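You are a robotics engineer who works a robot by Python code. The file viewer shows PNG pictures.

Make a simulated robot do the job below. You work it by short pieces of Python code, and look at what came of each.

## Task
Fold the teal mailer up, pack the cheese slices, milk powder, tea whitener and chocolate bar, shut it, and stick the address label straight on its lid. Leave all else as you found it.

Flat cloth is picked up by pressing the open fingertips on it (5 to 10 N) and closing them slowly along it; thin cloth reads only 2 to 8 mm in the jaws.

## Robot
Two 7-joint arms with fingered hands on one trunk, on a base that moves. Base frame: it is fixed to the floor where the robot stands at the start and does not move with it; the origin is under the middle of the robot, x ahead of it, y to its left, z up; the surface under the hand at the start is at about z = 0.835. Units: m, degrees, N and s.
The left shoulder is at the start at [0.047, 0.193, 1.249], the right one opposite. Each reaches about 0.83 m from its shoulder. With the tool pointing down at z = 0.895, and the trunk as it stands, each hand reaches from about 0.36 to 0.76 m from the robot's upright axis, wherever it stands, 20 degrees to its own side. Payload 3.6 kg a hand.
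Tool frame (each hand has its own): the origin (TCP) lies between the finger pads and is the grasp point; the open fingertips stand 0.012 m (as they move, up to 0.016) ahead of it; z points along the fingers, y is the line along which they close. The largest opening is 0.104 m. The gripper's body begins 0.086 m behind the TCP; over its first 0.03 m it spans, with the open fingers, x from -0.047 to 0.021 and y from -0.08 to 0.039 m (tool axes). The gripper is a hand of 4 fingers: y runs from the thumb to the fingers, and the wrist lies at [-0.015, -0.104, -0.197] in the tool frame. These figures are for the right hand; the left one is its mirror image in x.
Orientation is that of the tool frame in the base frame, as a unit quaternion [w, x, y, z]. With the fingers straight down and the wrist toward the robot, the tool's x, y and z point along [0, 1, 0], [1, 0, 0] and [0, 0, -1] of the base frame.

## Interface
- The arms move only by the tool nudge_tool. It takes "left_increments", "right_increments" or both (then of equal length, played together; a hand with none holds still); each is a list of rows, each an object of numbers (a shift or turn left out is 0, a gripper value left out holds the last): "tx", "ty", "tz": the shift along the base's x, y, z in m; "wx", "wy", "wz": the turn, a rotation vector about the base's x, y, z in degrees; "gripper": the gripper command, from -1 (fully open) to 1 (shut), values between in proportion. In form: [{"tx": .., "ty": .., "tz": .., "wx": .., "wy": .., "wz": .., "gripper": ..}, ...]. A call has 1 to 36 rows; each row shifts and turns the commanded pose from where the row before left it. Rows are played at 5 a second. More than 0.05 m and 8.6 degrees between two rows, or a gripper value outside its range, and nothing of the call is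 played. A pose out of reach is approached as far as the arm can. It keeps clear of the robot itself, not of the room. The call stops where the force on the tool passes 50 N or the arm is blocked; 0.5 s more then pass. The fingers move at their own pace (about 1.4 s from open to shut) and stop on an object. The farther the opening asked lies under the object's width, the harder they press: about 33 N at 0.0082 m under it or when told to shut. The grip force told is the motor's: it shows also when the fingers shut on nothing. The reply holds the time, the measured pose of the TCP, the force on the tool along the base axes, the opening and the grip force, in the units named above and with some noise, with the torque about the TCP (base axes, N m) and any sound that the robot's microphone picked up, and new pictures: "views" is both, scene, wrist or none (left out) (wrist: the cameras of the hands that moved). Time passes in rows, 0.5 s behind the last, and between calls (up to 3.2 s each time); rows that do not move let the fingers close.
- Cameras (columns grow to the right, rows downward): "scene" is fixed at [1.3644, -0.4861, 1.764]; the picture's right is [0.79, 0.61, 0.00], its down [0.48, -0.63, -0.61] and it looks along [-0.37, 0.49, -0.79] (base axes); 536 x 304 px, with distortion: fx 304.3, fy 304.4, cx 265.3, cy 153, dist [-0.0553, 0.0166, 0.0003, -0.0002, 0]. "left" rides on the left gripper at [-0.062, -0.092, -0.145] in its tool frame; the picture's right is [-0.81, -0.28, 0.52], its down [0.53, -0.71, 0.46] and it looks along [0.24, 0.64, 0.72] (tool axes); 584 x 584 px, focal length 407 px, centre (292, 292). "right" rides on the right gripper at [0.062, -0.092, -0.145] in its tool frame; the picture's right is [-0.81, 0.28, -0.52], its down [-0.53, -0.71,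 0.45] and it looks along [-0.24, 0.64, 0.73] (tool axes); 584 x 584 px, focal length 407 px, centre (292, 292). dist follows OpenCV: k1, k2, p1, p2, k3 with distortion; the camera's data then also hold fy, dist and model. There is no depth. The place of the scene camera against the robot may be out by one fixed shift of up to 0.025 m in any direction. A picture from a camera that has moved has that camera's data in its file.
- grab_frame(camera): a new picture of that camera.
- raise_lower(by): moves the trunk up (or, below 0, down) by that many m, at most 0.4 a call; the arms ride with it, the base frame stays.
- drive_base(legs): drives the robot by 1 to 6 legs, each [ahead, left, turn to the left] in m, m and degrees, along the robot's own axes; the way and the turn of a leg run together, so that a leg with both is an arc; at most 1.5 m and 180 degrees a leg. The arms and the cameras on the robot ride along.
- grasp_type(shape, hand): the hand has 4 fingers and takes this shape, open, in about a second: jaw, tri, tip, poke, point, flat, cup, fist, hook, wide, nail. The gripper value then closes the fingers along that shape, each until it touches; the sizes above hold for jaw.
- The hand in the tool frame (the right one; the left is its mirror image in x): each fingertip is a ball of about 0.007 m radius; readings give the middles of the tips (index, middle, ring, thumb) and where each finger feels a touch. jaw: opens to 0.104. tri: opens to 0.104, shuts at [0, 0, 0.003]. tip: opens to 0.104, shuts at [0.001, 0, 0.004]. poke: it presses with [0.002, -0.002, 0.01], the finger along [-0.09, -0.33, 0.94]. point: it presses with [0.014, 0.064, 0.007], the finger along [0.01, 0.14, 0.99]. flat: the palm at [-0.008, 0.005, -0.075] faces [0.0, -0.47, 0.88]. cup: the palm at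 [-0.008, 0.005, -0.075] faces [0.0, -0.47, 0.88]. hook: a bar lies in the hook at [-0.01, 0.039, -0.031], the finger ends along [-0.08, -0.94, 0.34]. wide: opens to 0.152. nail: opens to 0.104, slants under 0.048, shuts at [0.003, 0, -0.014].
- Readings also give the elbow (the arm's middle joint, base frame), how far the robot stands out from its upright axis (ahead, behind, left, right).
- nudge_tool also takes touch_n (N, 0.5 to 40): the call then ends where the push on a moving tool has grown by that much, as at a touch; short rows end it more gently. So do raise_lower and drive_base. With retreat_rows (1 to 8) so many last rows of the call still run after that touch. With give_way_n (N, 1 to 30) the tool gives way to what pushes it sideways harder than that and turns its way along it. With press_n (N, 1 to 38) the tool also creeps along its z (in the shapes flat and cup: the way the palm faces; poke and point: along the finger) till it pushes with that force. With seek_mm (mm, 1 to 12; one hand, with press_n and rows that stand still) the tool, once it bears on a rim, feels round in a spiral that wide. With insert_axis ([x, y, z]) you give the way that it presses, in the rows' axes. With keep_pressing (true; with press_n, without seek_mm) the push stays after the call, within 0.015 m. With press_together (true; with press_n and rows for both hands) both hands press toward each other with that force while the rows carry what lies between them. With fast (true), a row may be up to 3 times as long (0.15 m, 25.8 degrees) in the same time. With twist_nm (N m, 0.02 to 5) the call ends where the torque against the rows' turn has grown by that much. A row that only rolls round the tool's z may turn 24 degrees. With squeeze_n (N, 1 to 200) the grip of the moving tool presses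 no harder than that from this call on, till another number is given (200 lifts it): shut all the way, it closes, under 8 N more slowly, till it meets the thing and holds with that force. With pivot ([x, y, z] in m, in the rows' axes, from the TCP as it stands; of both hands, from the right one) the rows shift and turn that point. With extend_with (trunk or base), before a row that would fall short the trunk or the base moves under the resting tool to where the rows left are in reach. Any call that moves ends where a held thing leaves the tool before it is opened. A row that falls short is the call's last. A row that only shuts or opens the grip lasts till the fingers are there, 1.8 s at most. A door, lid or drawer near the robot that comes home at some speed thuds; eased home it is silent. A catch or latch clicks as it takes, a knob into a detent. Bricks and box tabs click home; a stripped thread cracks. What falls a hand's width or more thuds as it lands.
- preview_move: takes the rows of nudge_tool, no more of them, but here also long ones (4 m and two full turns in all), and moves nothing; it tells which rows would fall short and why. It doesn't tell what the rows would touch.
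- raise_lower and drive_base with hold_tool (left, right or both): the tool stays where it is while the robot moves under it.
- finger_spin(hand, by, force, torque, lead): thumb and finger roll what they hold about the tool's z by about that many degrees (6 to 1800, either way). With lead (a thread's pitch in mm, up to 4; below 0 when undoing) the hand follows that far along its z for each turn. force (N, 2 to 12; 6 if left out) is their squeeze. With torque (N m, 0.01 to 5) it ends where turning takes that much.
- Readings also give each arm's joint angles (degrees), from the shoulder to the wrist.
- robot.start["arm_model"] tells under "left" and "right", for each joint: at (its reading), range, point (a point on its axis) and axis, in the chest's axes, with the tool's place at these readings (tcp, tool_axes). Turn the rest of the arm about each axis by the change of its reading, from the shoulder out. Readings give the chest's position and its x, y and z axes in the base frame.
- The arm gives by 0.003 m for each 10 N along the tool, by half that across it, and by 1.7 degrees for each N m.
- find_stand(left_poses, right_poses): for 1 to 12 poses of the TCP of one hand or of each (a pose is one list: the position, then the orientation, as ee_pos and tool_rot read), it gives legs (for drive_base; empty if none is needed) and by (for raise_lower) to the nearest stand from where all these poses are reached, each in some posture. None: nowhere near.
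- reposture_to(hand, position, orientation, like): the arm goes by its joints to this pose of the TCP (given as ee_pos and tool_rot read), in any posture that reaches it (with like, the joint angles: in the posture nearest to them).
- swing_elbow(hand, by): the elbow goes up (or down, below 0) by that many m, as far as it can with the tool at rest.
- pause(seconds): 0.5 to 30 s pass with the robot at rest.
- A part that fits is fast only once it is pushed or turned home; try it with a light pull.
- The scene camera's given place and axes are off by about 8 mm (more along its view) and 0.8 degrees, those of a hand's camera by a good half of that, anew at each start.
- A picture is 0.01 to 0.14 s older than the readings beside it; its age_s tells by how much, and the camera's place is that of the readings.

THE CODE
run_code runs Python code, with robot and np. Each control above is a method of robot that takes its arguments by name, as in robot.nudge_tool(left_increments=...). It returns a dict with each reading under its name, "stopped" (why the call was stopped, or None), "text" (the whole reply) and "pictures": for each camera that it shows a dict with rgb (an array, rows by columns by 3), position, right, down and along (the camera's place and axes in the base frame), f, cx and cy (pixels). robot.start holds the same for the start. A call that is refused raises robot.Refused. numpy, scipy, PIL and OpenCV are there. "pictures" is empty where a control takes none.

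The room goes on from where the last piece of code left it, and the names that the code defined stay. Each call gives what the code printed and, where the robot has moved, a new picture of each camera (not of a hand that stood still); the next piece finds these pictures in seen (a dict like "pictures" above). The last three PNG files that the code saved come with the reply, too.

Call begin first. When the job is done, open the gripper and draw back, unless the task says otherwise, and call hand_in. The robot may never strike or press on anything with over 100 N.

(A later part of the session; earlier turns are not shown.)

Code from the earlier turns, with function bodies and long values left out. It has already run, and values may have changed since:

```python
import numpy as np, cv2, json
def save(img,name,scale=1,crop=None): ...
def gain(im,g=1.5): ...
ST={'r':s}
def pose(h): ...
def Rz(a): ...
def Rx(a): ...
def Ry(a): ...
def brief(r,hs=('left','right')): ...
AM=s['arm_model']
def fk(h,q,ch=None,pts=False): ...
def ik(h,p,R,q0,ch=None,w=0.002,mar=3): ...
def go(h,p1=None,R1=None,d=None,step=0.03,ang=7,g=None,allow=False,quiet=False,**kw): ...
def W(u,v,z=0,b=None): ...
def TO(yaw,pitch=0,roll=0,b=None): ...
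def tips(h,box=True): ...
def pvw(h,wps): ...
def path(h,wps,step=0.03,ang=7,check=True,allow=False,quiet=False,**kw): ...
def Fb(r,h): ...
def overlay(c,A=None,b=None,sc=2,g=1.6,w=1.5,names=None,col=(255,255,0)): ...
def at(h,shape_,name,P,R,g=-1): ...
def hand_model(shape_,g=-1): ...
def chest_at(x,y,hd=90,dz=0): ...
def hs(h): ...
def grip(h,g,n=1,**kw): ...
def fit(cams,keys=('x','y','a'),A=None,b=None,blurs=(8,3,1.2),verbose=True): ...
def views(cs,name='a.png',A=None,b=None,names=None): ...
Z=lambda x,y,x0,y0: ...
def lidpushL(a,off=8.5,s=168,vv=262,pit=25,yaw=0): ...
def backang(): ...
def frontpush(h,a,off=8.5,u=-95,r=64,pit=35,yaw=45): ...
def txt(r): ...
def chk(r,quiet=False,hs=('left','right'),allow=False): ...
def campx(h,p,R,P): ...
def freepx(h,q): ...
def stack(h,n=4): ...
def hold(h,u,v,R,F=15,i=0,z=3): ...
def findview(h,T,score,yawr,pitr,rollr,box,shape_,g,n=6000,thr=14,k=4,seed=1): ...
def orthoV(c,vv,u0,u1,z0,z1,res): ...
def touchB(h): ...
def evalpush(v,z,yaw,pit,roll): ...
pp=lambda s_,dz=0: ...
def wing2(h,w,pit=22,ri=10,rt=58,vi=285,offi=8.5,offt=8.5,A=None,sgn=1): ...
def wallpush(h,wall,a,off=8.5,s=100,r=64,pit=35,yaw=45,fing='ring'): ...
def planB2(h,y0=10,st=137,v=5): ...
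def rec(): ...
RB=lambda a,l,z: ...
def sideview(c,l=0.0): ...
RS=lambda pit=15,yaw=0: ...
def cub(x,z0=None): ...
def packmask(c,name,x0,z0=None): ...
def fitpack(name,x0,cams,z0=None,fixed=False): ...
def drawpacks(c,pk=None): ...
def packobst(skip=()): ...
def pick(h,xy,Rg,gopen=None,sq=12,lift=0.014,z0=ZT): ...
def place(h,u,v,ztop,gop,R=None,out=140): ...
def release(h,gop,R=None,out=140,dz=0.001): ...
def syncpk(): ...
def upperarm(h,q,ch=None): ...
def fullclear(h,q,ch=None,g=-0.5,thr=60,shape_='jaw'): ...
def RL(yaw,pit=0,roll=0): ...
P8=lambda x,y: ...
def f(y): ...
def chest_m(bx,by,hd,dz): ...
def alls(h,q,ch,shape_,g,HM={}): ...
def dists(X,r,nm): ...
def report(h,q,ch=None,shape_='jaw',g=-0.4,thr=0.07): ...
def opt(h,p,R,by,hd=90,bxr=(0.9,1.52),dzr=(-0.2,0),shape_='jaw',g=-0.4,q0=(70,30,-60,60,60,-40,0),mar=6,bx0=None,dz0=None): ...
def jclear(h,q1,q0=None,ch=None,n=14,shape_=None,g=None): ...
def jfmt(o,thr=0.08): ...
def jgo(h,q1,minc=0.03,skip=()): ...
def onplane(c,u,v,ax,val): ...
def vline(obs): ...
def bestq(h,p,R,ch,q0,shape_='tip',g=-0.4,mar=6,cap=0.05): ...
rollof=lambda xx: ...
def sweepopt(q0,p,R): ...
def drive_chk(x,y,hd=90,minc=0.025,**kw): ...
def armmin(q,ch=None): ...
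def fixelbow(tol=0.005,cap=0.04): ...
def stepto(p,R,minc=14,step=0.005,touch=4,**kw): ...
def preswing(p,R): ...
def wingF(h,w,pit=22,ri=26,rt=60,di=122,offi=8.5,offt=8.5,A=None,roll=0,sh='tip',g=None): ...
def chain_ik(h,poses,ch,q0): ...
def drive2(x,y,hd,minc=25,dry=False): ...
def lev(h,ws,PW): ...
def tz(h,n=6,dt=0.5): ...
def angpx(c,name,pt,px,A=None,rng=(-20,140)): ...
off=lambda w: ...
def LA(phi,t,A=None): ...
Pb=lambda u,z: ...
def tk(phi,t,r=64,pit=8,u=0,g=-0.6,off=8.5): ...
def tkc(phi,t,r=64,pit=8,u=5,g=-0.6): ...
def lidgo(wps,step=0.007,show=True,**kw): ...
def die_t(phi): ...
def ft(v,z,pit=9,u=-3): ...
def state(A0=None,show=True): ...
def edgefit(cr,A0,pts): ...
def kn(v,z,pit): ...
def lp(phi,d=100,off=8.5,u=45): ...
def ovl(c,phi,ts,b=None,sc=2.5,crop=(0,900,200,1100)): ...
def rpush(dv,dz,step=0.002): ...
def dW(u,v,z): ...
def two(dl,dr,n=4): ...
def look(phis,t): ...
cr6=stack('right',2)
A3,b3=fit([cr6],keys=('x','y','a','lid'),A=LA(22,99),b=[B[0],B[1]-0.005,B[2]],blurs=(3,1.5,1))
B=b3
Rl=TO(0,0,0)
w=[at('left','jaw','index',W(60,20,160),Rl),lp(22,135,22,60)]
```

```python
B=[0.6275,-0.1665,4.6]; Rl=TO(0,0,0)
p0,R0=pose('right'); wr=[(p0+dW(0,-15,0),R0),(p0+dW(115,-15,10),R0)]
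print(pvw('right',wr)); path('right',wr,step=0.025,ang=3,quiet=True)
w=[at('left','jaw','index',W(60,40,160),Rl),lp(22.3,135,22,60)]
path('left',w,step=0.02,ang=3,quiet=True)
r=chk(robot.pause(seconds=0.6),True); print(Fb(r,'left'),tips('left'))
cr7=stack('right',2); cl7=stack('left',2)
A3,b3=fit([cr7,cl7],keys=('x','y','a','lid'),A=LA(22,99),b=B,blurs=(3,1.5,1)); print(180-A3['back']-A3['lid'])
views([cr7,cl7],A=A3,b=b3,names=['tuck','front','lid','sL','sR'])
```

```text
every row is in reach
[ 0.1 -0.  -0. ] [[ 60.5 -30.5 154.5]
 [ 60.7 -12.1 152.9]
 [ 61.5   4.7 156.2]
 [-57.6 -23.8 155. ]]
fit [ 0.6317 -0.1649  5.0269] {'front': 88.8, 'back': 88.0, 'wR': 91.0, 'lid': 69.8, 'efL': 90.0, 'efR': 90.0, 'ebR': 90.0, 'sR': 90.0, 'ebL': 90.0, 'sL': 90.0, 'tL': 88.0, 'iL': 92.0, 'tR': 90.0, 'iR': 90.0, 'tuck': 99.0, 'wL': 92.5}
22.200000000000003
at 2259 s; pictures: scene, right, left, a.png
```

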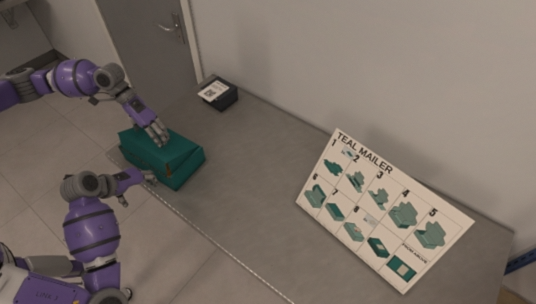

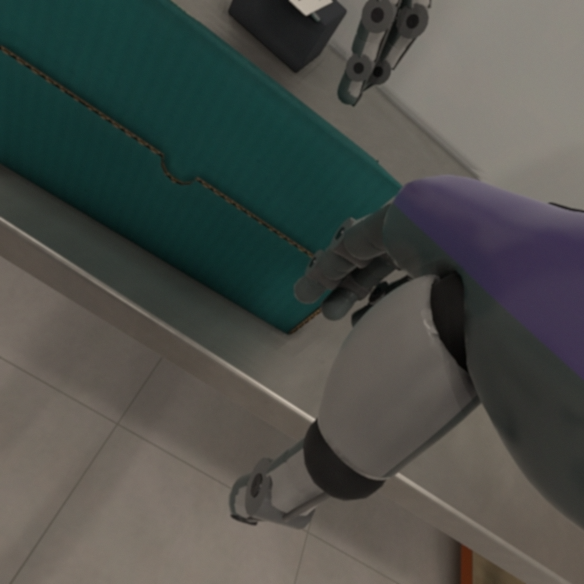

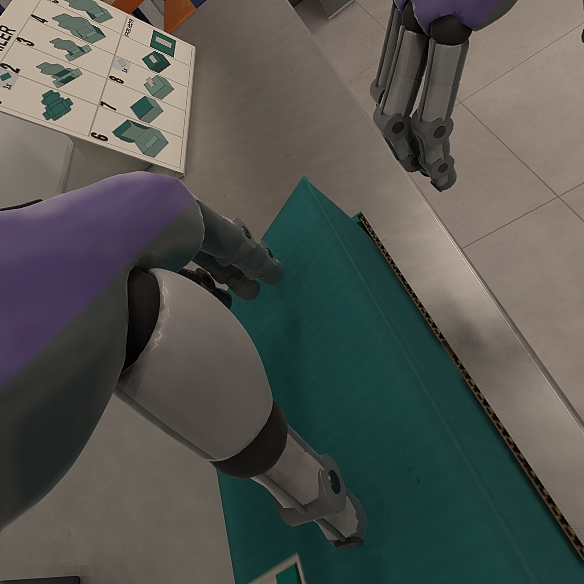

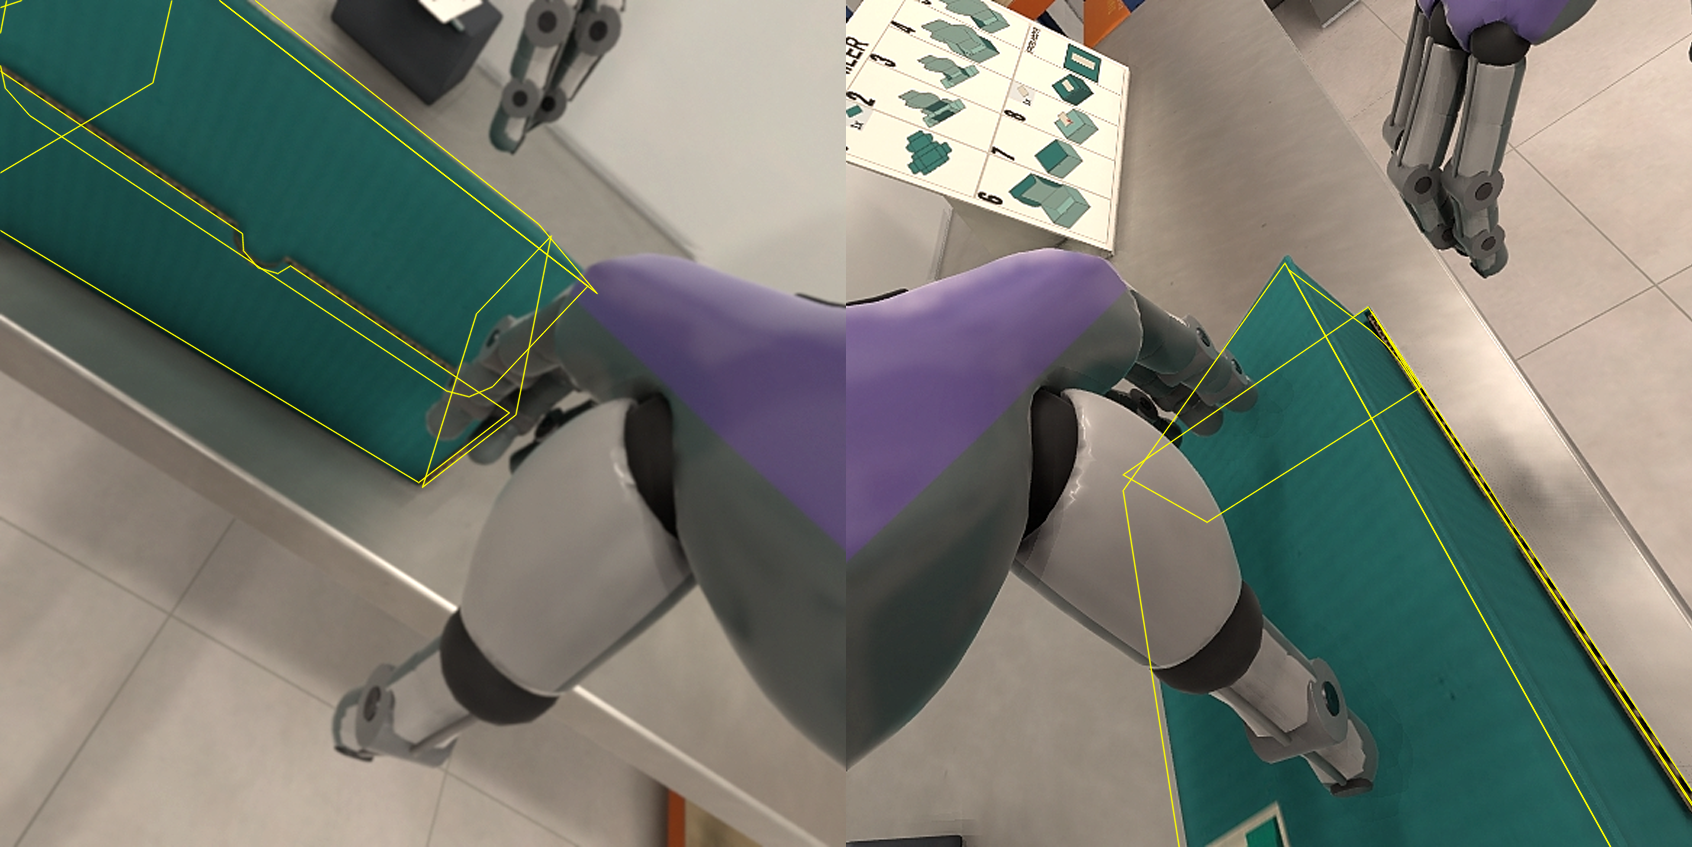

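```python
B=[0.630,-0.1655,4.9]; Rl=TO(3,0,0)
path('left',[lp(22.2,138,10,62)],step=0.005,ang=3,quiet=True)
for ph in (19,16,13,10):
    r=path('left',[lp(ph,138,8.5,62)],step=0.003,ang=3,quiet=True,touch_n=6); r=chk(robot.pause(seconds=0.6),True)
    F=Fb(r,'left'); print(ph,F,tips('left')[[0,3]].tolist())
    if F[2]>6: break
```

```text
19 [-0.   0.1  0.4] [[61.8, -44.4, 139.4], [-57.3, -44.0, 140.4]]
16 [-0.3  0.1  0.2] [[62.5, -46.7, 131.2], [-55.6, -45.9, 132.6]]
13 [0.1 0.2 0.4] [[60.0, -50.1, 123.8], [-56.0, -49.6, 125.8]]
10 [-0.1  0.4  0.2] [[62.0, -49.3, 118.8], [-56.4, -49.7, 119.0]]
at 2267 s; pictures: scene, left
```

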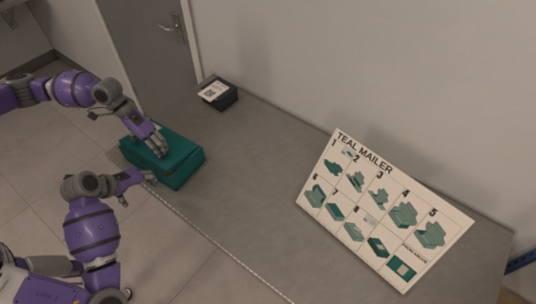

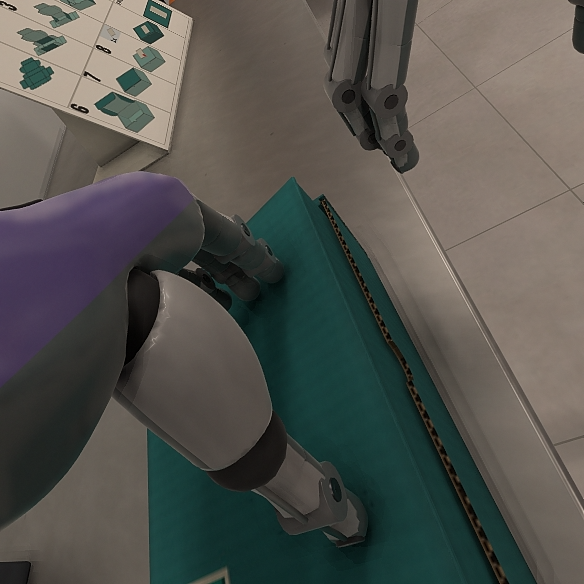

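```python
for ph in (7,4,2,0,-1,-2):
    r=path('left',[lp(ph,138,8.5,62)],step=0.002,ang=3,quiet=True,touch_n=6,allow=True); st=r.get('stopped'); 
    snd=[l for l in r['text'].split('\n') if 'sound' in l or 'heard' in l or 'click' in l]
    r=chk(robot.pause(seconds=0.6),True)
    F=Fb(r,'left'); print(ph,F,tips('left')[:,2].tolist(),st,snd)
    if F[2]>5 or st: break
cr8=stack('right',2); save(gain(cr8['rgb'],1.8),'a.png',2)
```

```text
7 [0.1 0.2 0.6] [110.5, 109.2, 112.5, 111.9] None []
4 [0.4 0.4 1.3] [104.4, 102.9, 106.3, 105.4] None []
2 [-0.2  0.5  1.1] [97.8, 97.2, 99.9, 98.5] None []
0 [-0.1 -0.2  1.8] [93.0, 91.5, 95.1, 94.6] None []
-1 [0.3 0.1 1.5] [92.1, 90.9, 94.3, 93.5] None []
-2 [0.4 1.1 1.6] [88.7, 87.4, 90.7, 89.5] None []
at 2281 s; pictures: scene, left, a.png
```

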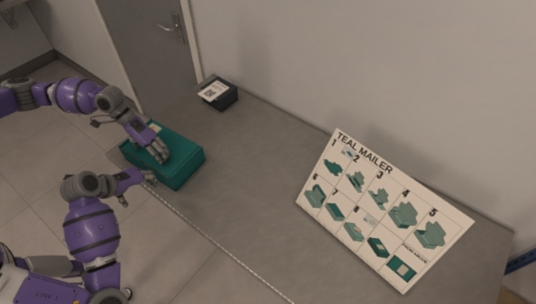

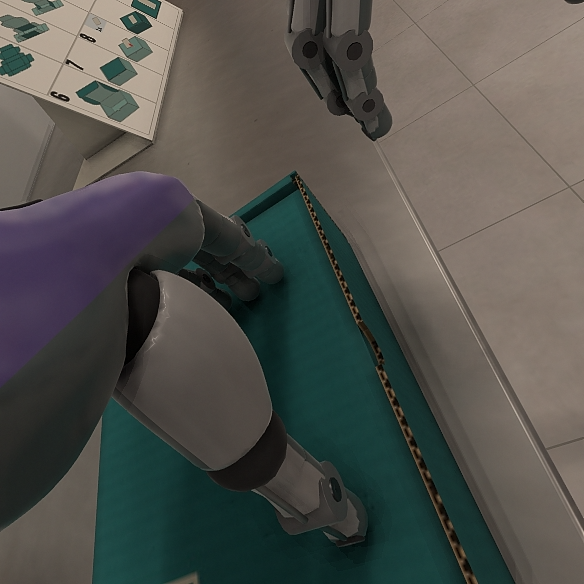

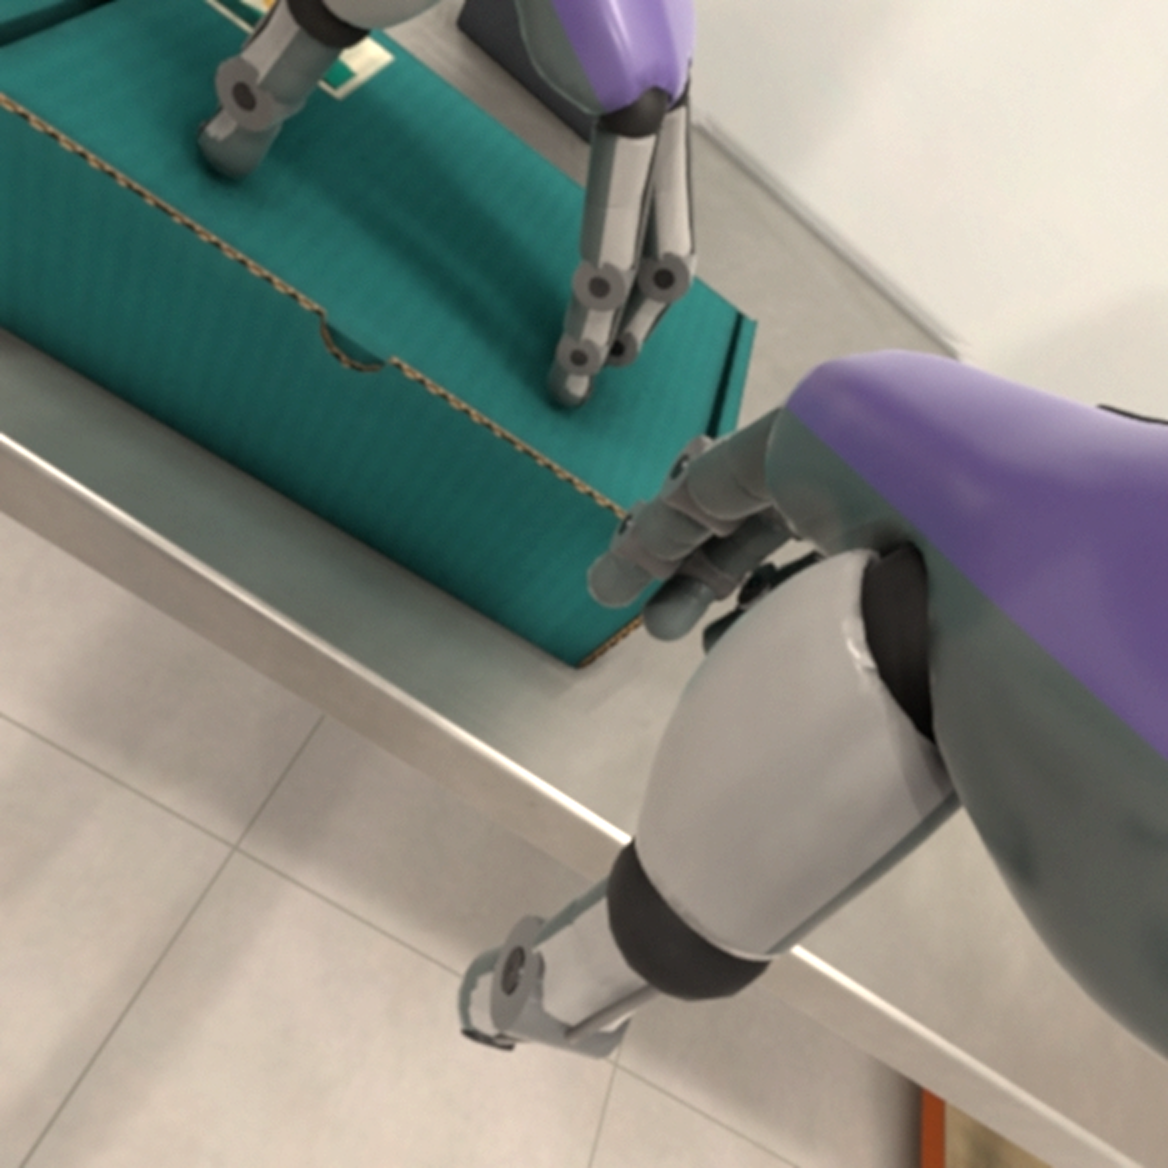

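```python
for i in range(5):
    r=go('left',d=[0,0,-0.001],quiet=True); snd=[l for l in r['text'].split('\n') if 'sound' in l or 'heard' in l or 'click' in l]
    r=chk(robot.pause(seconds=0.8),True); F=Fb(r,'left'); print(F,tips('left')[:,2].tolist(),snd)
    if F[2]>4: break
for i in range(3):
    r=chk(robot.pause(seconds=20),True); print(Fb(r,'left'),tips('left')[:,2].tolist())
```

```text
[-0.1 -0.5  3.5] [88.7, 87.4, 90.6, 88.7] []
[-0.8 -0.6  5.1] [88.8, 87.5, 90.8, 88.6] []
[-0.7 -0.8  5.2] [88.7, 87.4, 90.7, 88.5]
[-0.4 -0.6  5. ] [88.7, 87.4, 90.7, 88.5]
[-0.2 -0.5  5. ] [88.7, 87.4, 90.7, 88.5]
at 2346 s; pictures: scene
```

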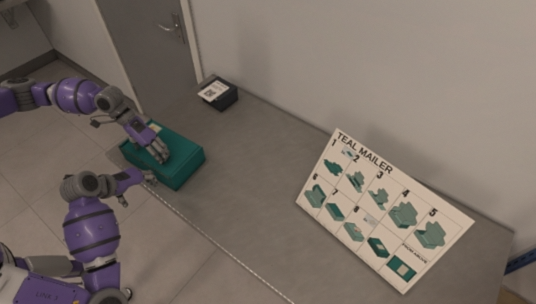

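```python
for i in range(6):
    r=go('left',d=[0,0,0.003],step=0.0015,quiet=True); r=chk(robot.pause(seconds=0.8),True); print(Fb(r,'left'),tips('left')[:,2].tolist())
go('left',d=[0,0,0.03],step=0.01,quiet=True)
r=chk(robot.pause(seconds=3),True)
cr8=stack('right',2); save(gain(cr8['rgb'],1.8),'a.png',2)
```

```text
[ 0.1 -0.1  0.1] [89.9, 88.8, 91.8, 90.9]
[-0.1  0.2  0.1] [92.4, 91.2, 94.3, 93.2]
[-0.2 -0.2  0. ] [96.3, 95.1, 98.2, 97.1]
[ 0.1 -0.1  0.2] [97.9, 96.7, 99.8, 98.7]
[ 0.2 -0.2 -0. ] [100.2, 99.0, 102.1, 101.0]
[ 0.3 -0.3 -0.2] [103.5, 102.3, 105.4, 104.3]
at 2364 s; pictures: scene, left, a.png
```

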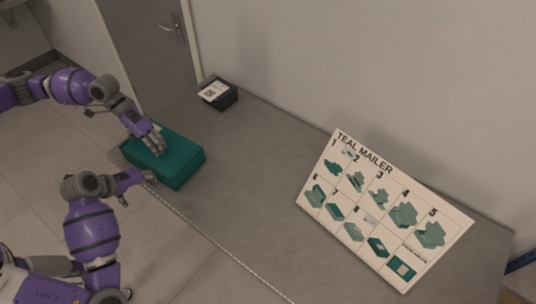

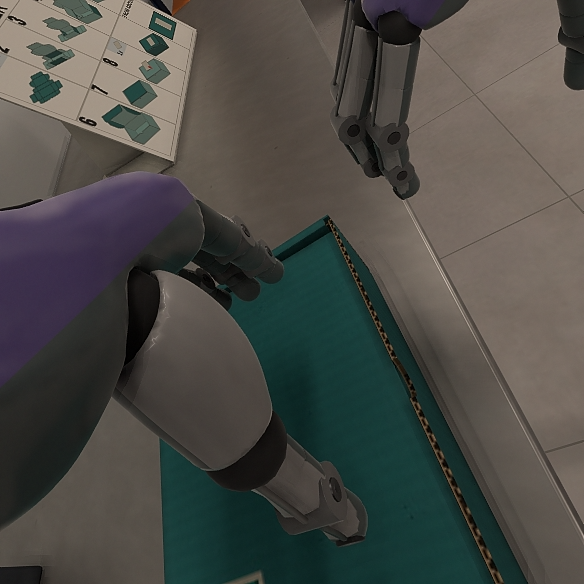

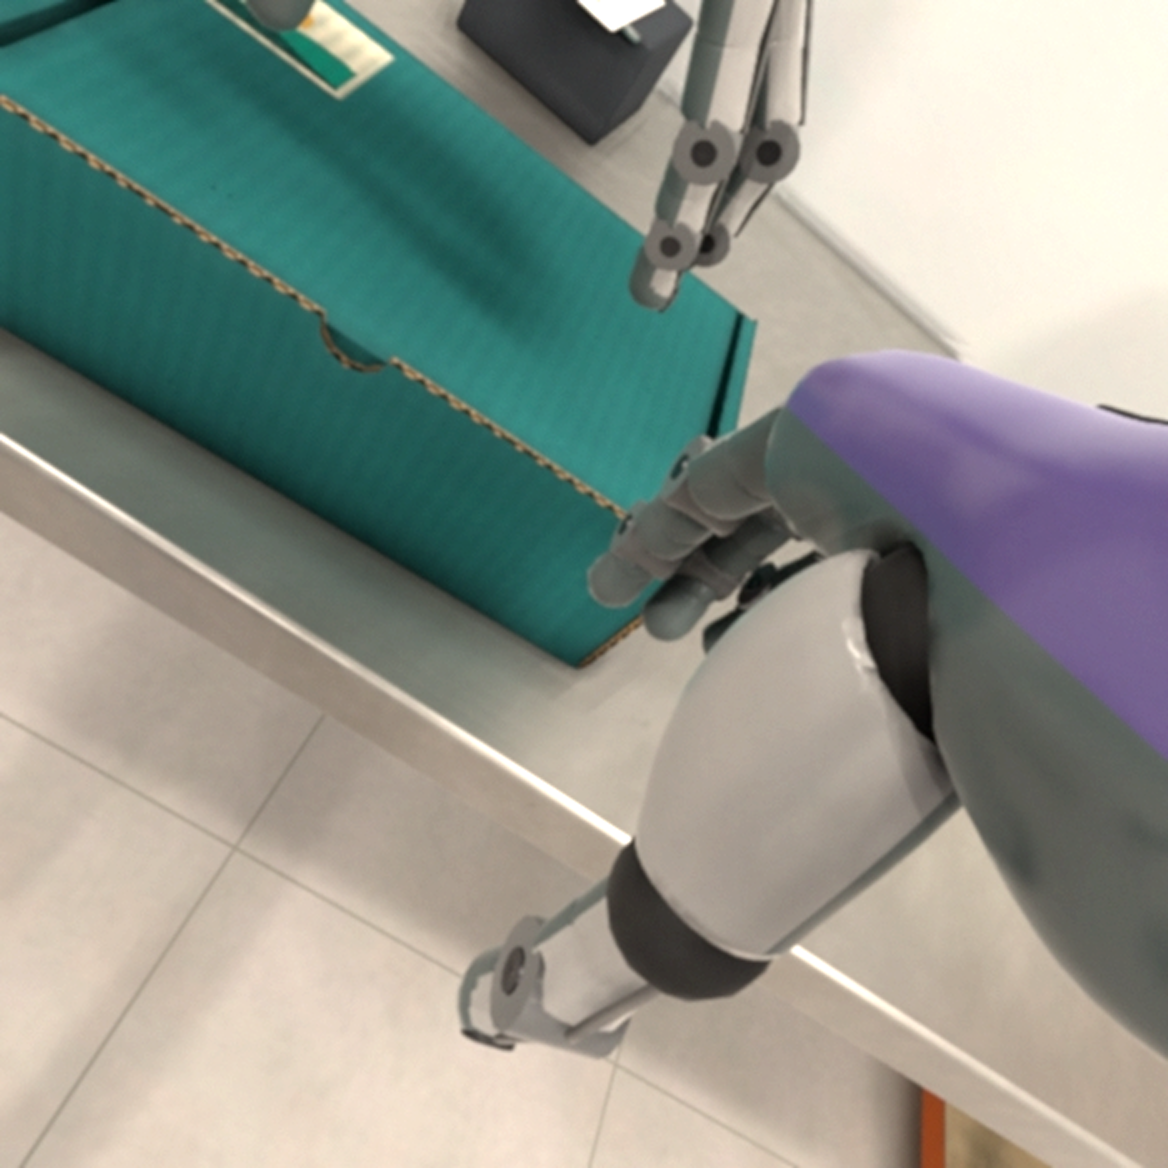

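```python
print(AM['left']['range'],AM['right']['range'])
for g in (-1,0,0.5,0.7,1):
    print(g,[(n,np.round(c,1).tolist(),r_) for c,r_,n in hand_model('jaw',g) if n.startswith(('middle','thumb'))][:40])
```

```text
[[-66.0, 170.0], [-23.0, 147.0], [-147.0, 147.0], [2.0, 144.0], [-164.0, 164.0], [-115.0, 115.0], [-172.0, 172.0]] [[-66.0, 170.0], [-23.0, 147.0], [-147.0, 147.0], [2.0, 144.0], [-164.0, 164.0], [-115.0, 115.0], [-172.0, 172.0]]
-1 [('middle', [-12.0, 34.0, -81.0], np.float64(9.0)), ('middle', [-11.8, 40.7, -65.0], np.float64(8.666666666666666)), ('middle', [-11.7, 47.3, -49.0], np.float64(8.333333333333334)), ('middle', [-11.5, 54.0, -33.0], np.float64(8.0)), ('middle', [-11.3, 56.0, -25.7], np.float64(7.833333333333333)), ('middle', [-11.2, 58.0, -18.3], np.float64(7.666666666666667)), ('middle', [-11.0, 60.0, -11.0], np.float64(7.5)), ('middle', [-11.0, 59.7, -6.0], np.float64(7.333333333333333)), ('middle', [-11.0, 59.3, -1.0], np.float64(7.166666666666667)), ('middle_tip', [-11.0, 59.0, 4.0], 7), ('thumb', [2.0, -30.0, -92.0], np.float64(18.0)), ('thumb', [1.7, -34.0, -77.7], np.float64(16.333333333333332)), ('thumb', [1.3, -38.0, -63.3], np.float64(14.666666666666668)), ('thumb', [1.0, -42.0, -49.0], np.float64(13.0)), ('thumb', [0.7, -46.3, -37.7], np.float64(11.5)), ('thumb', [0.3, -50.7, -26.3], np.float64(10.0)), ('thumb', [0.0, -55.0, -15.0], np.float64(8.5)), ('thumb', [0.0, -56.3, -9.0], np.float64(8.0)), ('thumb', [0.0, -57.7, -3.0], np.float64(7.5)), ('thumb_tip', [0.0, -59.0, 3.0], 7)]
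0 [('middle', [-12.0, 34.0, -81.0], np.float64(9.0)), ('middle', [-11.8, 38.3, -65.0], np.float64(8.666666666666666)), ('middle', [-11.7, 42.7, -49.0], np.float64(8.333333333333334)), ('middle', [-11.5, 47.0, -33.0], np.float64(8.0)), ('middle', [-11.3, 44.7, -25.2], np.float64(7.833333333333333)), ('middle', [-11.2, 42.3, -17.3], np.float64(7.666666666666667)), ('middle', [-11.0, 40.0, -9.5], np.float64(7.5)), ('middle', [-11.0, 37.7, -5.0], np.float64(7.333333333333333)), ('middle', [-11.0, 35.3, -0.5], np.float64(7.166666666666667)), ('middle_tip', [-11.0, 33.0, 4.0], 7), ('thumb', [2.0, -30.0, -92.0], np.float64(18.0)), ('thumb', [1.7, -32.0, -77.7], np.float64(16.333333333333332)), ('thumb', [1.3, -34.0, -63.3], np.float64(14.666666666666668)), ('thumb', [1.0, -36.0, -49.0], np.float64(13.0)), ('thumb', [0.7, -36.5, -37.7], np.float64(11.5)), ('thumb', [0.3, -37.0, -26.3], np.float64(10.0)), ('thumb', [0.0, -37.5, -15.0], np.float64(8.5)), ('thumb', [0.0, -36.0, -9.0], np.float64(8.0)), ('thumb', [0.0, -34.5, -3.0], np.float64(7.5)), ('thumb_tip', [0.0, -33.0, 3.0], 7)]
0.5 [('middle', [-12.0, 34.0, -81.0], np.float64(9.0)), ('middle', [-11.8, 37.2, -65.0], np.float64(8.666666666666666)), ('middle', [-11.7, 40.3, -49.0], np.float64(8.333333333333334)), ('middle', [-11.5, 43.5, -33.0], np.float64(8.0)), ('middle', [-11.3, 39.0, -24.9], np.float64(7.833333333333333)), ('middle', [-11.2, 34.5, -16.8], np.float64(7.666666666666667)), ('middle', [-11.0, 30.0, -8.8], np.float64(7.5)), ('middle', [-11.0, 26.7, -4.5], np.float64(7.333333333333333)), ('middle', [-11.0, 23.3, -0.2], np.float64(7.166666666666667)), ('middle_tip', [-11.0, 20.0, 4.0], 7), ('thumb', [2.0, -30.0, -92.0], np.float64(18.0)), ('thumb', [1.7, -31.0, -77.7], np.float64(16.333333333333332)), ('thumb', [1.3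, -32.0, -63.3], np.float64(14.666666666666668)), ('thumb', [1.0, -33.0, -49.0], np.float64(13.0)), ('thumb', [0.7, -31.6, -37.7], np.float64(11.5)), ('thumb', [0.3, -30.2, -26.3], np.float64(10.0)), ('thumb', [0.0, -28.8, -15.0], np.float64(8.5)), ('thumb', [0.0, -25.8, -9.0], np.float64(8.0)), ('thumb', [0.0, -22.9, -3.0], np.float64(7.5)), ('thumb_tip', [0.0, -20.0, 3.0], 7)]
0.7 [('middle', [-12.0, 34.0, -81.0], np.float64(9.0)), ('middle', [-11.8, 36.7, -65.0], np.float64(8.666666666666666)), ('middle', [-11.7, 39.4, -49.0], np.float64(8.333333333333334)), ('middle', [-11.5, 42.1, -33.0], np.float64(8.0)), ('middle', [-11.3, 36.7, -24.8], np.float64(7.833333333333333)), ('middle', [-11.2, 31.4, -16.6], np.float64(7.666666666666667)), ('middle', [-11.0, 26.0, -8.4], np.float64(7.5)), ('middle', [-11.0, 22.3, -4.3], np.float64(7.333333333333333)), ('middle', [-11.0, 18.5, -0.2], np.float64(7.166666666666667)), ('middle_tip', [-11.0, 14.8, 4.0], 7), ('thumb', [2.0, -30.0, -92.0], np.float64(18.0)), ('thumb', [1.7, -30.6, -77.7], np.float64(16.333333333333332)), ('thumb', [1.3, -31.2, -63.3], np.float64(14.666666666666668)), ('thumb', [1.0, -31.8, -49.0], np.float64(13.0)), ('thumb', [0.7, -29.6, -37.7], np.float64(11.5)), ('thumb', [0.3, -27.4, -26.3], np.float64(10.0)), ('thumb', [0.0, -25.2, -15.0], np.float64(8.5)), ('thumb', [0.0, -21.8, -9.0], np.float64(8.0)), ('thumb', [0.0, -18.3, -3.0], np.float64(7.5)), ('thumb_tip', [0.0, -14.8, 3.0], 7)]
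1 [('middle', [-12.0, 34.0, -81.0], np.float64(9.0)), ('middle', [-11.8, 36.0, -65.0], np.float64(8.666666666666666)), ('middle', [-11.7, 38.0, -49.0], np.float64(8.333333333333334)), ('middle', [-11.5, 40.0, -33.0], np.float64(8.0)), ('middle', [-11.3, 33.3, -24.7], np.float64(7.833333333333333)), ('middle', [-11.2, 26.7, -16.3], np.float64(7.666666666666667)), ('middle', [-11.0, 20.0, -8.0], np.float64(7.5)), ('middle', [-11.0, 15.7, -4.0], np.float64(7.333333333333333)), ('middle', [-11.0, 11.3, 0.0], np.float64(7.166666666666667)), ('middle_tip', [-11.0, 7.0, 4.0], 7), ('thumb', [2.0, -30.0, -92.0], np.float64(18.0)), ('thumb', [1.7, -30.0, -77.7], np.float64(16.333333333333332)), ('thumb', [1.3, -30.0, -63.3], np.float64(14.666666666666668)), ('thumb', [1.0, -30.0, -49.0], np.float64(13.0)), ('thumb', [0.7, -26.7, -37.7], np.float64(11.5)), ('thumb', [0.3, -23.3, -26.3], np.float64(10.0)), ('thumb', [0.0, -20.0, -15.0], np.float64(8.5)), ('thumb', [0.0, -15.7, -9.0], np.float64(8.0)), ('thumb', [0.0, -11.3, -3.0], np.float64(7.5)), ('thumb_tip', [0.0, -7.0, 3.0], 7)]
at 2364 s; pictures: none, as the robot has not moved
```

```python
def RU(yaw,dn=0,roll=0): return Rz(yaw)@Ry(dn)@Rx(roll)@np.array([[0,0,1],[-1,0,0],[0,-1,0]],float)
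print(RU(90))
rng=np.random.default_rng(0)
def iks(h,p,R,ch,n=10):
    rg=np.array(AM[h]['range']); out=[]
    for i in range(n):
        q0=rg[:,0]+(rg[:,1]-rg[:,0])*(0.15+0.7*rng.random(7)); q0[0]=rng.uniform(-10,80); q0[1]=rng.uniform(0,50); q0[2]=rng.uniform(-60,40); q0[3]=rng.uniform(50,120)
        q,e1,e2=ik(h,p,R,q0,ch)
        if e1<1.5 and e2<1: out.append((np.minimum(q-rg[:,0],rg[:,1]-q).min(),q))
    return sorted(out,key=lambda a:-a[0])
PL=np.array([0.5628,0.128,0.9115])
for h_,bases in (('left',[(0.75,-0.52,90),(0.65,-0.55,90),(0.85,-0.52,90)]),('right',[(0.40,-0.52,90),(0.5,-0.55,90)])):
    for bs in bases:
        ch=chest_at(*bs)
        for nm,p,R in (('pick',PL,RU(88,3)),('place',W(0,-47,112),RU(95,15))):
            o=iks(h_,p,R,ch,8); print(h_,bs,nm,[(round(m),np.round(q).astype(int).tolist()) for m,q in o[:3]])
```

```text
[[ 1.00000000e+00  0.00000000e+00  2.22044605e-16]
 [-2.22044605e-16  0.00000000e+00  1.00000000e+00]
 [ 0.00000000e+00 -1.00000000e+00  0.00000000e+00]]
left (0.75, -0.52, 90) pick [(35, [51, 30, -43, 90, 10, -55, -137]), (3, [41, -20, 20, 90, -6, -57, 155])]
left (0.75, -0.52, 90) place []
left (0.65, -0.55, 90) pick [(46, [74, 23, -77, 77, 12, -55, -110]), (46, [73, 23, -75, 77, 12, -55, -112]), (43, [65, 20, -61, 77, 7, -57, -122])]
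left (0.65, -0.55, 90) place [(10, [-3, -11, -46, 134, 133, 90, 26]), (7, [19, 5, -59, 134, -34, -108, -132]), (3, [-12, -20, -42, 134, 130, 80, 17])]
left (0.85, -0.52, 90) pick [(42, [59, 48, -58, 88, 23, -41, -130]), (34, [53, 45, -47, 88, 23, -43, -138]), (26, [47, 40, -37, 88, 23, -46, -146])]
left (0.85, -0.52, 90) place []
right (0.4, -0.52, 90) pick [(41, [52, 26, -45, 89, 4, -59, -131]), (39, [51, 25, -43, 89, 4, -60, -133]), (39, [50, 24, -42, 89, 4, -60, -133])]
right (0.4, -0.52, 90) place []
right (0.5, -0.55, 90) pick [(39, [71, 16, -71, 73, 7, -60, -111]), (39, [71, 16, -71, 73, 7, -60, -111]), (26, [53, 3, -37, 73, -9, -60, -138])]
right (0.5, -0.55, 90) place []
at 2364 s; pictures: none, as the robot has not moved
```

```python
qL0=[55,30,-50,90,10,-55,-130]; qR0=[80,35,-66,90,85,-62,-30]
for bs in [(0.72,-0.72,90),(0.72,-0.78,90),(0.66,-0.74,90),(0.66,-0.70,90),(0.66,-0.74,100),(0.72,-0.72,100),(0.60,-0.72,90)]:
    ch=chest_at(*bs); print(bs)
    o=chain_ik('left',[(W(0,-47,114),RU(95,18)),(W(0,-120,125),RU(95,18)),(W(0,-47,170),RU(95,10))],ch,qL0)
    print('  L',[(np.round(q).astype(int).tolist(),round(e1),round(m)) for q,e1,e2,m in o])
    for yw in (180,150,120):
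        o=chain_ik('right',[at('right','point','index',W(0,50,92),TO(yw,10)),at('right','point','index',W(0,-50,92),TO(yw,10))],ch,qR0)
        print('  R',yw,[(np.round(q).astype(int).tolist(),round(e1),round(m)) for q,e1,e2,m in o])
```

```text
(0.72, -0.72, 90)
  L [([52, 24, -53, 117, 11, -99, -119], 0, 16), ([47, 25, -57, 131, 6, -109, -114], 0, 6), ([55, 24, -54, 124, 6, -103, -118], 0, 12)]
  R 180 [([92, -4, -64, 11, 108, -73, -93], 18, 9), ([80, 21, -68, 66, 103, -63, -65], 0, 44)]
  R 150 [([79, 19, -65, 67, 81, -48, -32], 0, 42), ([69, 32, -65, 98, 65, -49, -11], 0, 46)]
  R 120 [([65, 18, -56, 90, 30, -59, 23], 0, 41), ([54, 25, -57, 114, 20, -68, 32], 0, 30)]
(0.72, -0.78, 90)
  L [([58, 21, -52, 104, 14, -92, -123], 0, 23), ([53, 23, -54, 120, 11, -102, -118], 0, 13), ([60, 22, -52, 111, 10, -95, -121], 0, 20)]
  R 180 [([93, -3, -65, 11, 110, -69, -94], 56, 9), ([87, 7, -68, 34, 109, -70, -82], 0, 30)]
  R 150 [([85, 6, -60, 36, 91, -52, -54], 0, 29), ([73, 25, -63, 81, 74, -50, -24], 0, 48)]
  R 120 [([73, 13, -60, 72, 39, -50, 16], 0, 36), ([63, 23, -60, 101, 27, -61, 29], 0, 43)]
(0.66, -0.74, 90)
  L [([56, 13, -56, 106, 7, -99, -119], 0, 16), ([51, 13, -60, 120, 3, -110, -114], 0, 5), ([59, 13, -57, 113, 2, -103, -118], 0, 12)]
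  R 180 [([93, 2, -66, 11, 112, -76, -97], 26, 9), ([83, 25, -70, 61, 110, -67, -74], 0, 48)]
  R 150 [([78, 23, -61, 62, 89, -51, -44], 0, 46), ([69, 38, -62, 95, 76, -48, -23], 0, 49)]
  R 120 [([66, 25, -55, 89, 38, -54, 16], 0, 48), ([55, 34, -54, 114, 29, -62, 28], 0, 30)]
(0.66, -0.7, 90)
  L [([52, 14, -57, 114, 4, -104, -117], 0, 11), ([38, 8, -55, 127, -11, -113, -125], 0, 2), ([46, 8, -50, 121, -10, -107, -128], 0, 8)]
  R 180 [([91, 2, -54, 12, 100, -80, -96], 1, 10), ([71, 28, -55, 76, 96, -71, -65], 0, 44)]
  R 150 [([75, 30, -63, 77, 84, -49, -34], 0, 53), ([66, 43, -63, 105, 71, -47, -15], 0, 39)]
  R 120 [([60, 28, -53, 100, 34, -59, 20], 0, 44), ([49, 35, -52, 122, 24, -66, 30], 0, 22)]
(0.66, -0.74, 100)
  L [([59, 3, -60, 98, 7, -95, -123], 0, 20), ([54, 5, -65, 113, 3, -106, -118], 0, 9), ([61, 4, -62, 105, 3, -99, -121], 0, 16)]
  R 180 [([91, 12, -52, 11, 102, -80, -97], 6, 9), ([71, 38, -53, 73, 101, -69, -68], 0, 46)]
  R 150 [([74, 39, -59, 75, 88, -48, -37], 0, 62), ([64, 52, -59, 103, 75, -43, -17], 0, 41)]
  R 120 [([58, 37, -48, 99, 37, -55, 22], 0, 45), ([46, 45, -46, 121, 26, -62, 34], 0, 23)]
(0.72, -0.72, 100)
  L [([56, 14, -58, 109, 11, -96, -124], 0, 19), ([51, 16, -62, 124, 6, -106, -119], 0, 9), ([59, 14, -59, 116, 6, -99, -122], 0, 16)]
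  R 180 [([86, 12, -54, 27, 100, -74, -85], 0, 25), ([70, 33, -55, 78, 96, -65, -59], 0, 50)]
  R 150 [([74, 34, -63, 79, 79, -46, -24], 0, 57), ([64, 45, -61, 106, 62, -46, -4], 0, 38)]
  R 120 [([58, 29, -49, 99, 28, -61, 27], 0, 45), ([47, 34, -50, 121, 18, -70, 37], 0, 23)]
(0.6, -0.72, 90)
  L [([56, 4, -60, 102, 2, -102, -116], 0, 13), ([52, 3, -65, 114, -2, -113, -111], 0, 2), ([60, 4, -62, 108, -2, -107, -115], 0, 8)]
  R 180 [([92, 7, -64, 11, 111, -81, -101], 14, 9), ([79, 34, -66, 68, 110, -70, -76], 0, 45)]
  R 150 [([75, 33, -59, 70, 92, -53, -46], 0, 56), ([66, 48, -60, 100, 83, -47, -29], 0, 44)]
  R 120 [([62, 35, -52, 97, 43, -53, 14], 0, 47), ([50, 45, -50, 120, 34, -57, 26], 0, 24)]
at 2364 s; pictures: none, as the robot has not moved
```

```python
ANG=LA(-1.8,89)
p0,R0=pose('right'); wr=[(p0+[0.05,0.03,0.06],TO(100,8))]; print(pvw('right',wr)); path('right',wr,step=0.02,ang=4,quiet=True)
p0,R0=pose('left'); print(pvw('left',[(p0+[0,0.02,0.04],R0)])); go('left',d=[0,0.02,0.04],quiet=True)
drive2(0.70,-1.05,90)
brief(ST['r'])
```

```text
every row is in reach
every row is in reach
drive clear 
base [0.7003, -1.0481, 90.3]
L p [ 0.6426 -0.5337  1.0105] F [-0.8, -0.6, -0.8] T [0.0, -0.02, -0.01] w 0.0947 gf 0.1 J [88.3, 38.2, -68.1, 93.2, 88.5, -64.9, -23.6]
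R p [ 0.8184 -0.6177  1.0057] F [0.6, -0.2, 0.6] T [-0.04, -0.05, 0.01] w 0.0811 gf 0.0 J [47.4, 46.3, -33.4, 136.0, 37.8, -80.5, 33.3]
  > stops so far: 2, the hardest at 54 N
at 2376 s; pictures: scene, right, left
```

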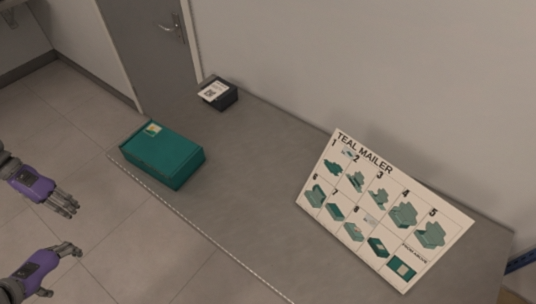

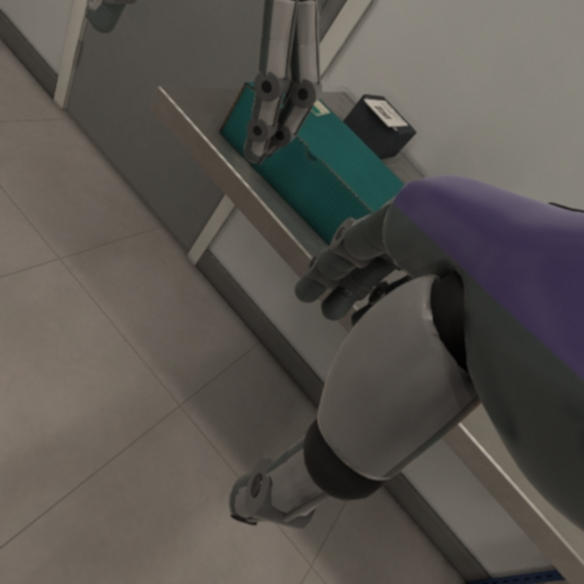

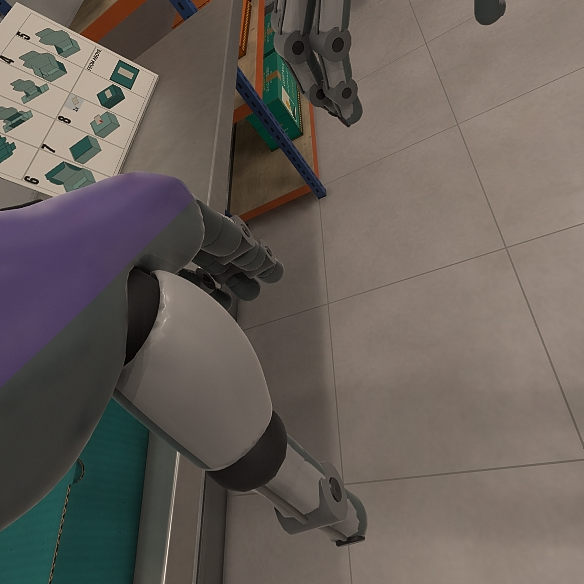

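```python
wr=[(np.array([0.92,-0.53,1.02]),RL(115,8))]; print(pvw('right',wr)); path('right',wr,step=0.03,ang=5,quiet=True)
q1,e1,e2=ik('left',np.array([0.54,-0.47,1.04]),RU(88,3),qL0); print(np.round(q1),e1,e2)
print(jfmt(jclear('left',q1)))
q0=np.array(ST['r']['left_joint angles'])
print([np.round(fk('left',q0+(q1-q0)*t)[0],2).tolist() for t in np.linspace(0,1,6)])
```

```text
every row is in reach
[  58.   39.  -46.  119.   17.  -81. -128.] 0.004556366027368882 0.0004175616883724656

[[0.64, -0.53, 1.01], [0.62, -0.52, 0.99], [0.6, -0.5, 0.98], [0.58, -0.48, 0.99], [0.56, -0.47, 1.01], [0.54, -0.47, 1.04]]
at 2380 s; pictures: scene, right
```

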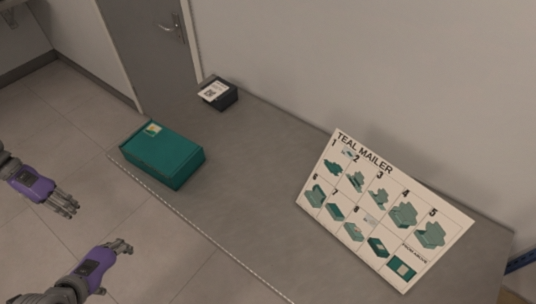

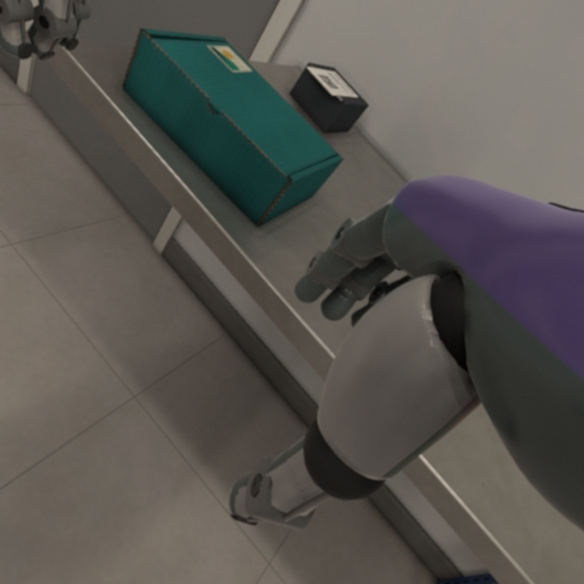

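```python
jgo('left',q1)
print(pose('left'))
drive2(0.72,-0.56,90,dry=True)
```

```text
jclear 
L p [ 0.5414 -0.4699  1.0399] F [0.3, 0.1, -0.2] T [0.01, 0.01, -0.02] w 0.0947 gf 0.1 J [58.9, 39.6, -48.0, 118.7, 17.9, -80.0, -127.0]
  > stops so far: 2, the hardest at 54 N
(array([ 0.5414, -0.4699,  1.0399]), array([[ 0.99936642, -0.00513859,  0.03521865],
       [-0.03543451, -0.05079532,  0.99808027],
       [-0.00333979, -0.99869586, -0.05094522]]))
drive clear 53:l:back/middle 53:l:lid/middle 55:l:front/ring 58:l:tuck/middle 61:l:iL/index 61:l:tL/index 63:l:wL/index
at 2385 s; pictures: scene, left
```

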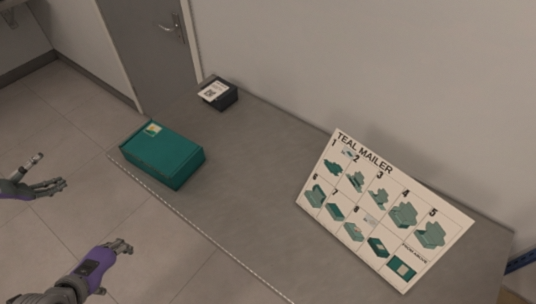

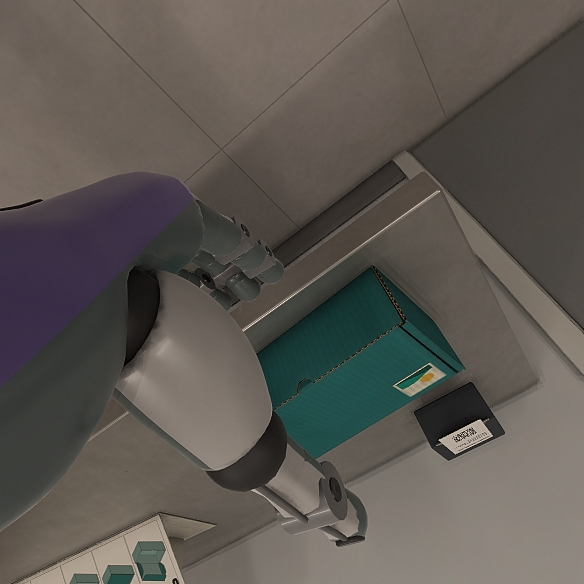

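```python
grip('left',0.0,2)
drive2(0.72,-0.56,90)
brief(ST['r'])
c1=stack('left',3); save(np.rot90(gain(c1['rgb'],1.3),2).copy(),'a.png',2.5)
```

```text
drive clear 68:l:back/index 68:l:lid/index 69:l:front/index
base [0.7216, -0.5564, 89.2]
L p [0.5732 0.0215 1.0407] F [0.6, 0.1, -0.2] T [-0.01, -0.01, -0.02] w 0.0516 gf 0.1 J [59.0, 39.7, -47.9, 118.6, 18.0, -80.0, -126.9]
R p [ 0.9528 -0.0463  1.0188] F [0.5, 0.0, -1.0] T [-0.03, 0.01, 0.02] w 0.0811 gf 0.2 J [51.7, 53.5, -26.1, 114.2, 56.2, -68.0, 13.0]
  > stops so far: 2, the hardest at 54 N
at 2398 s; pictures: scene, right, left, a.png
```

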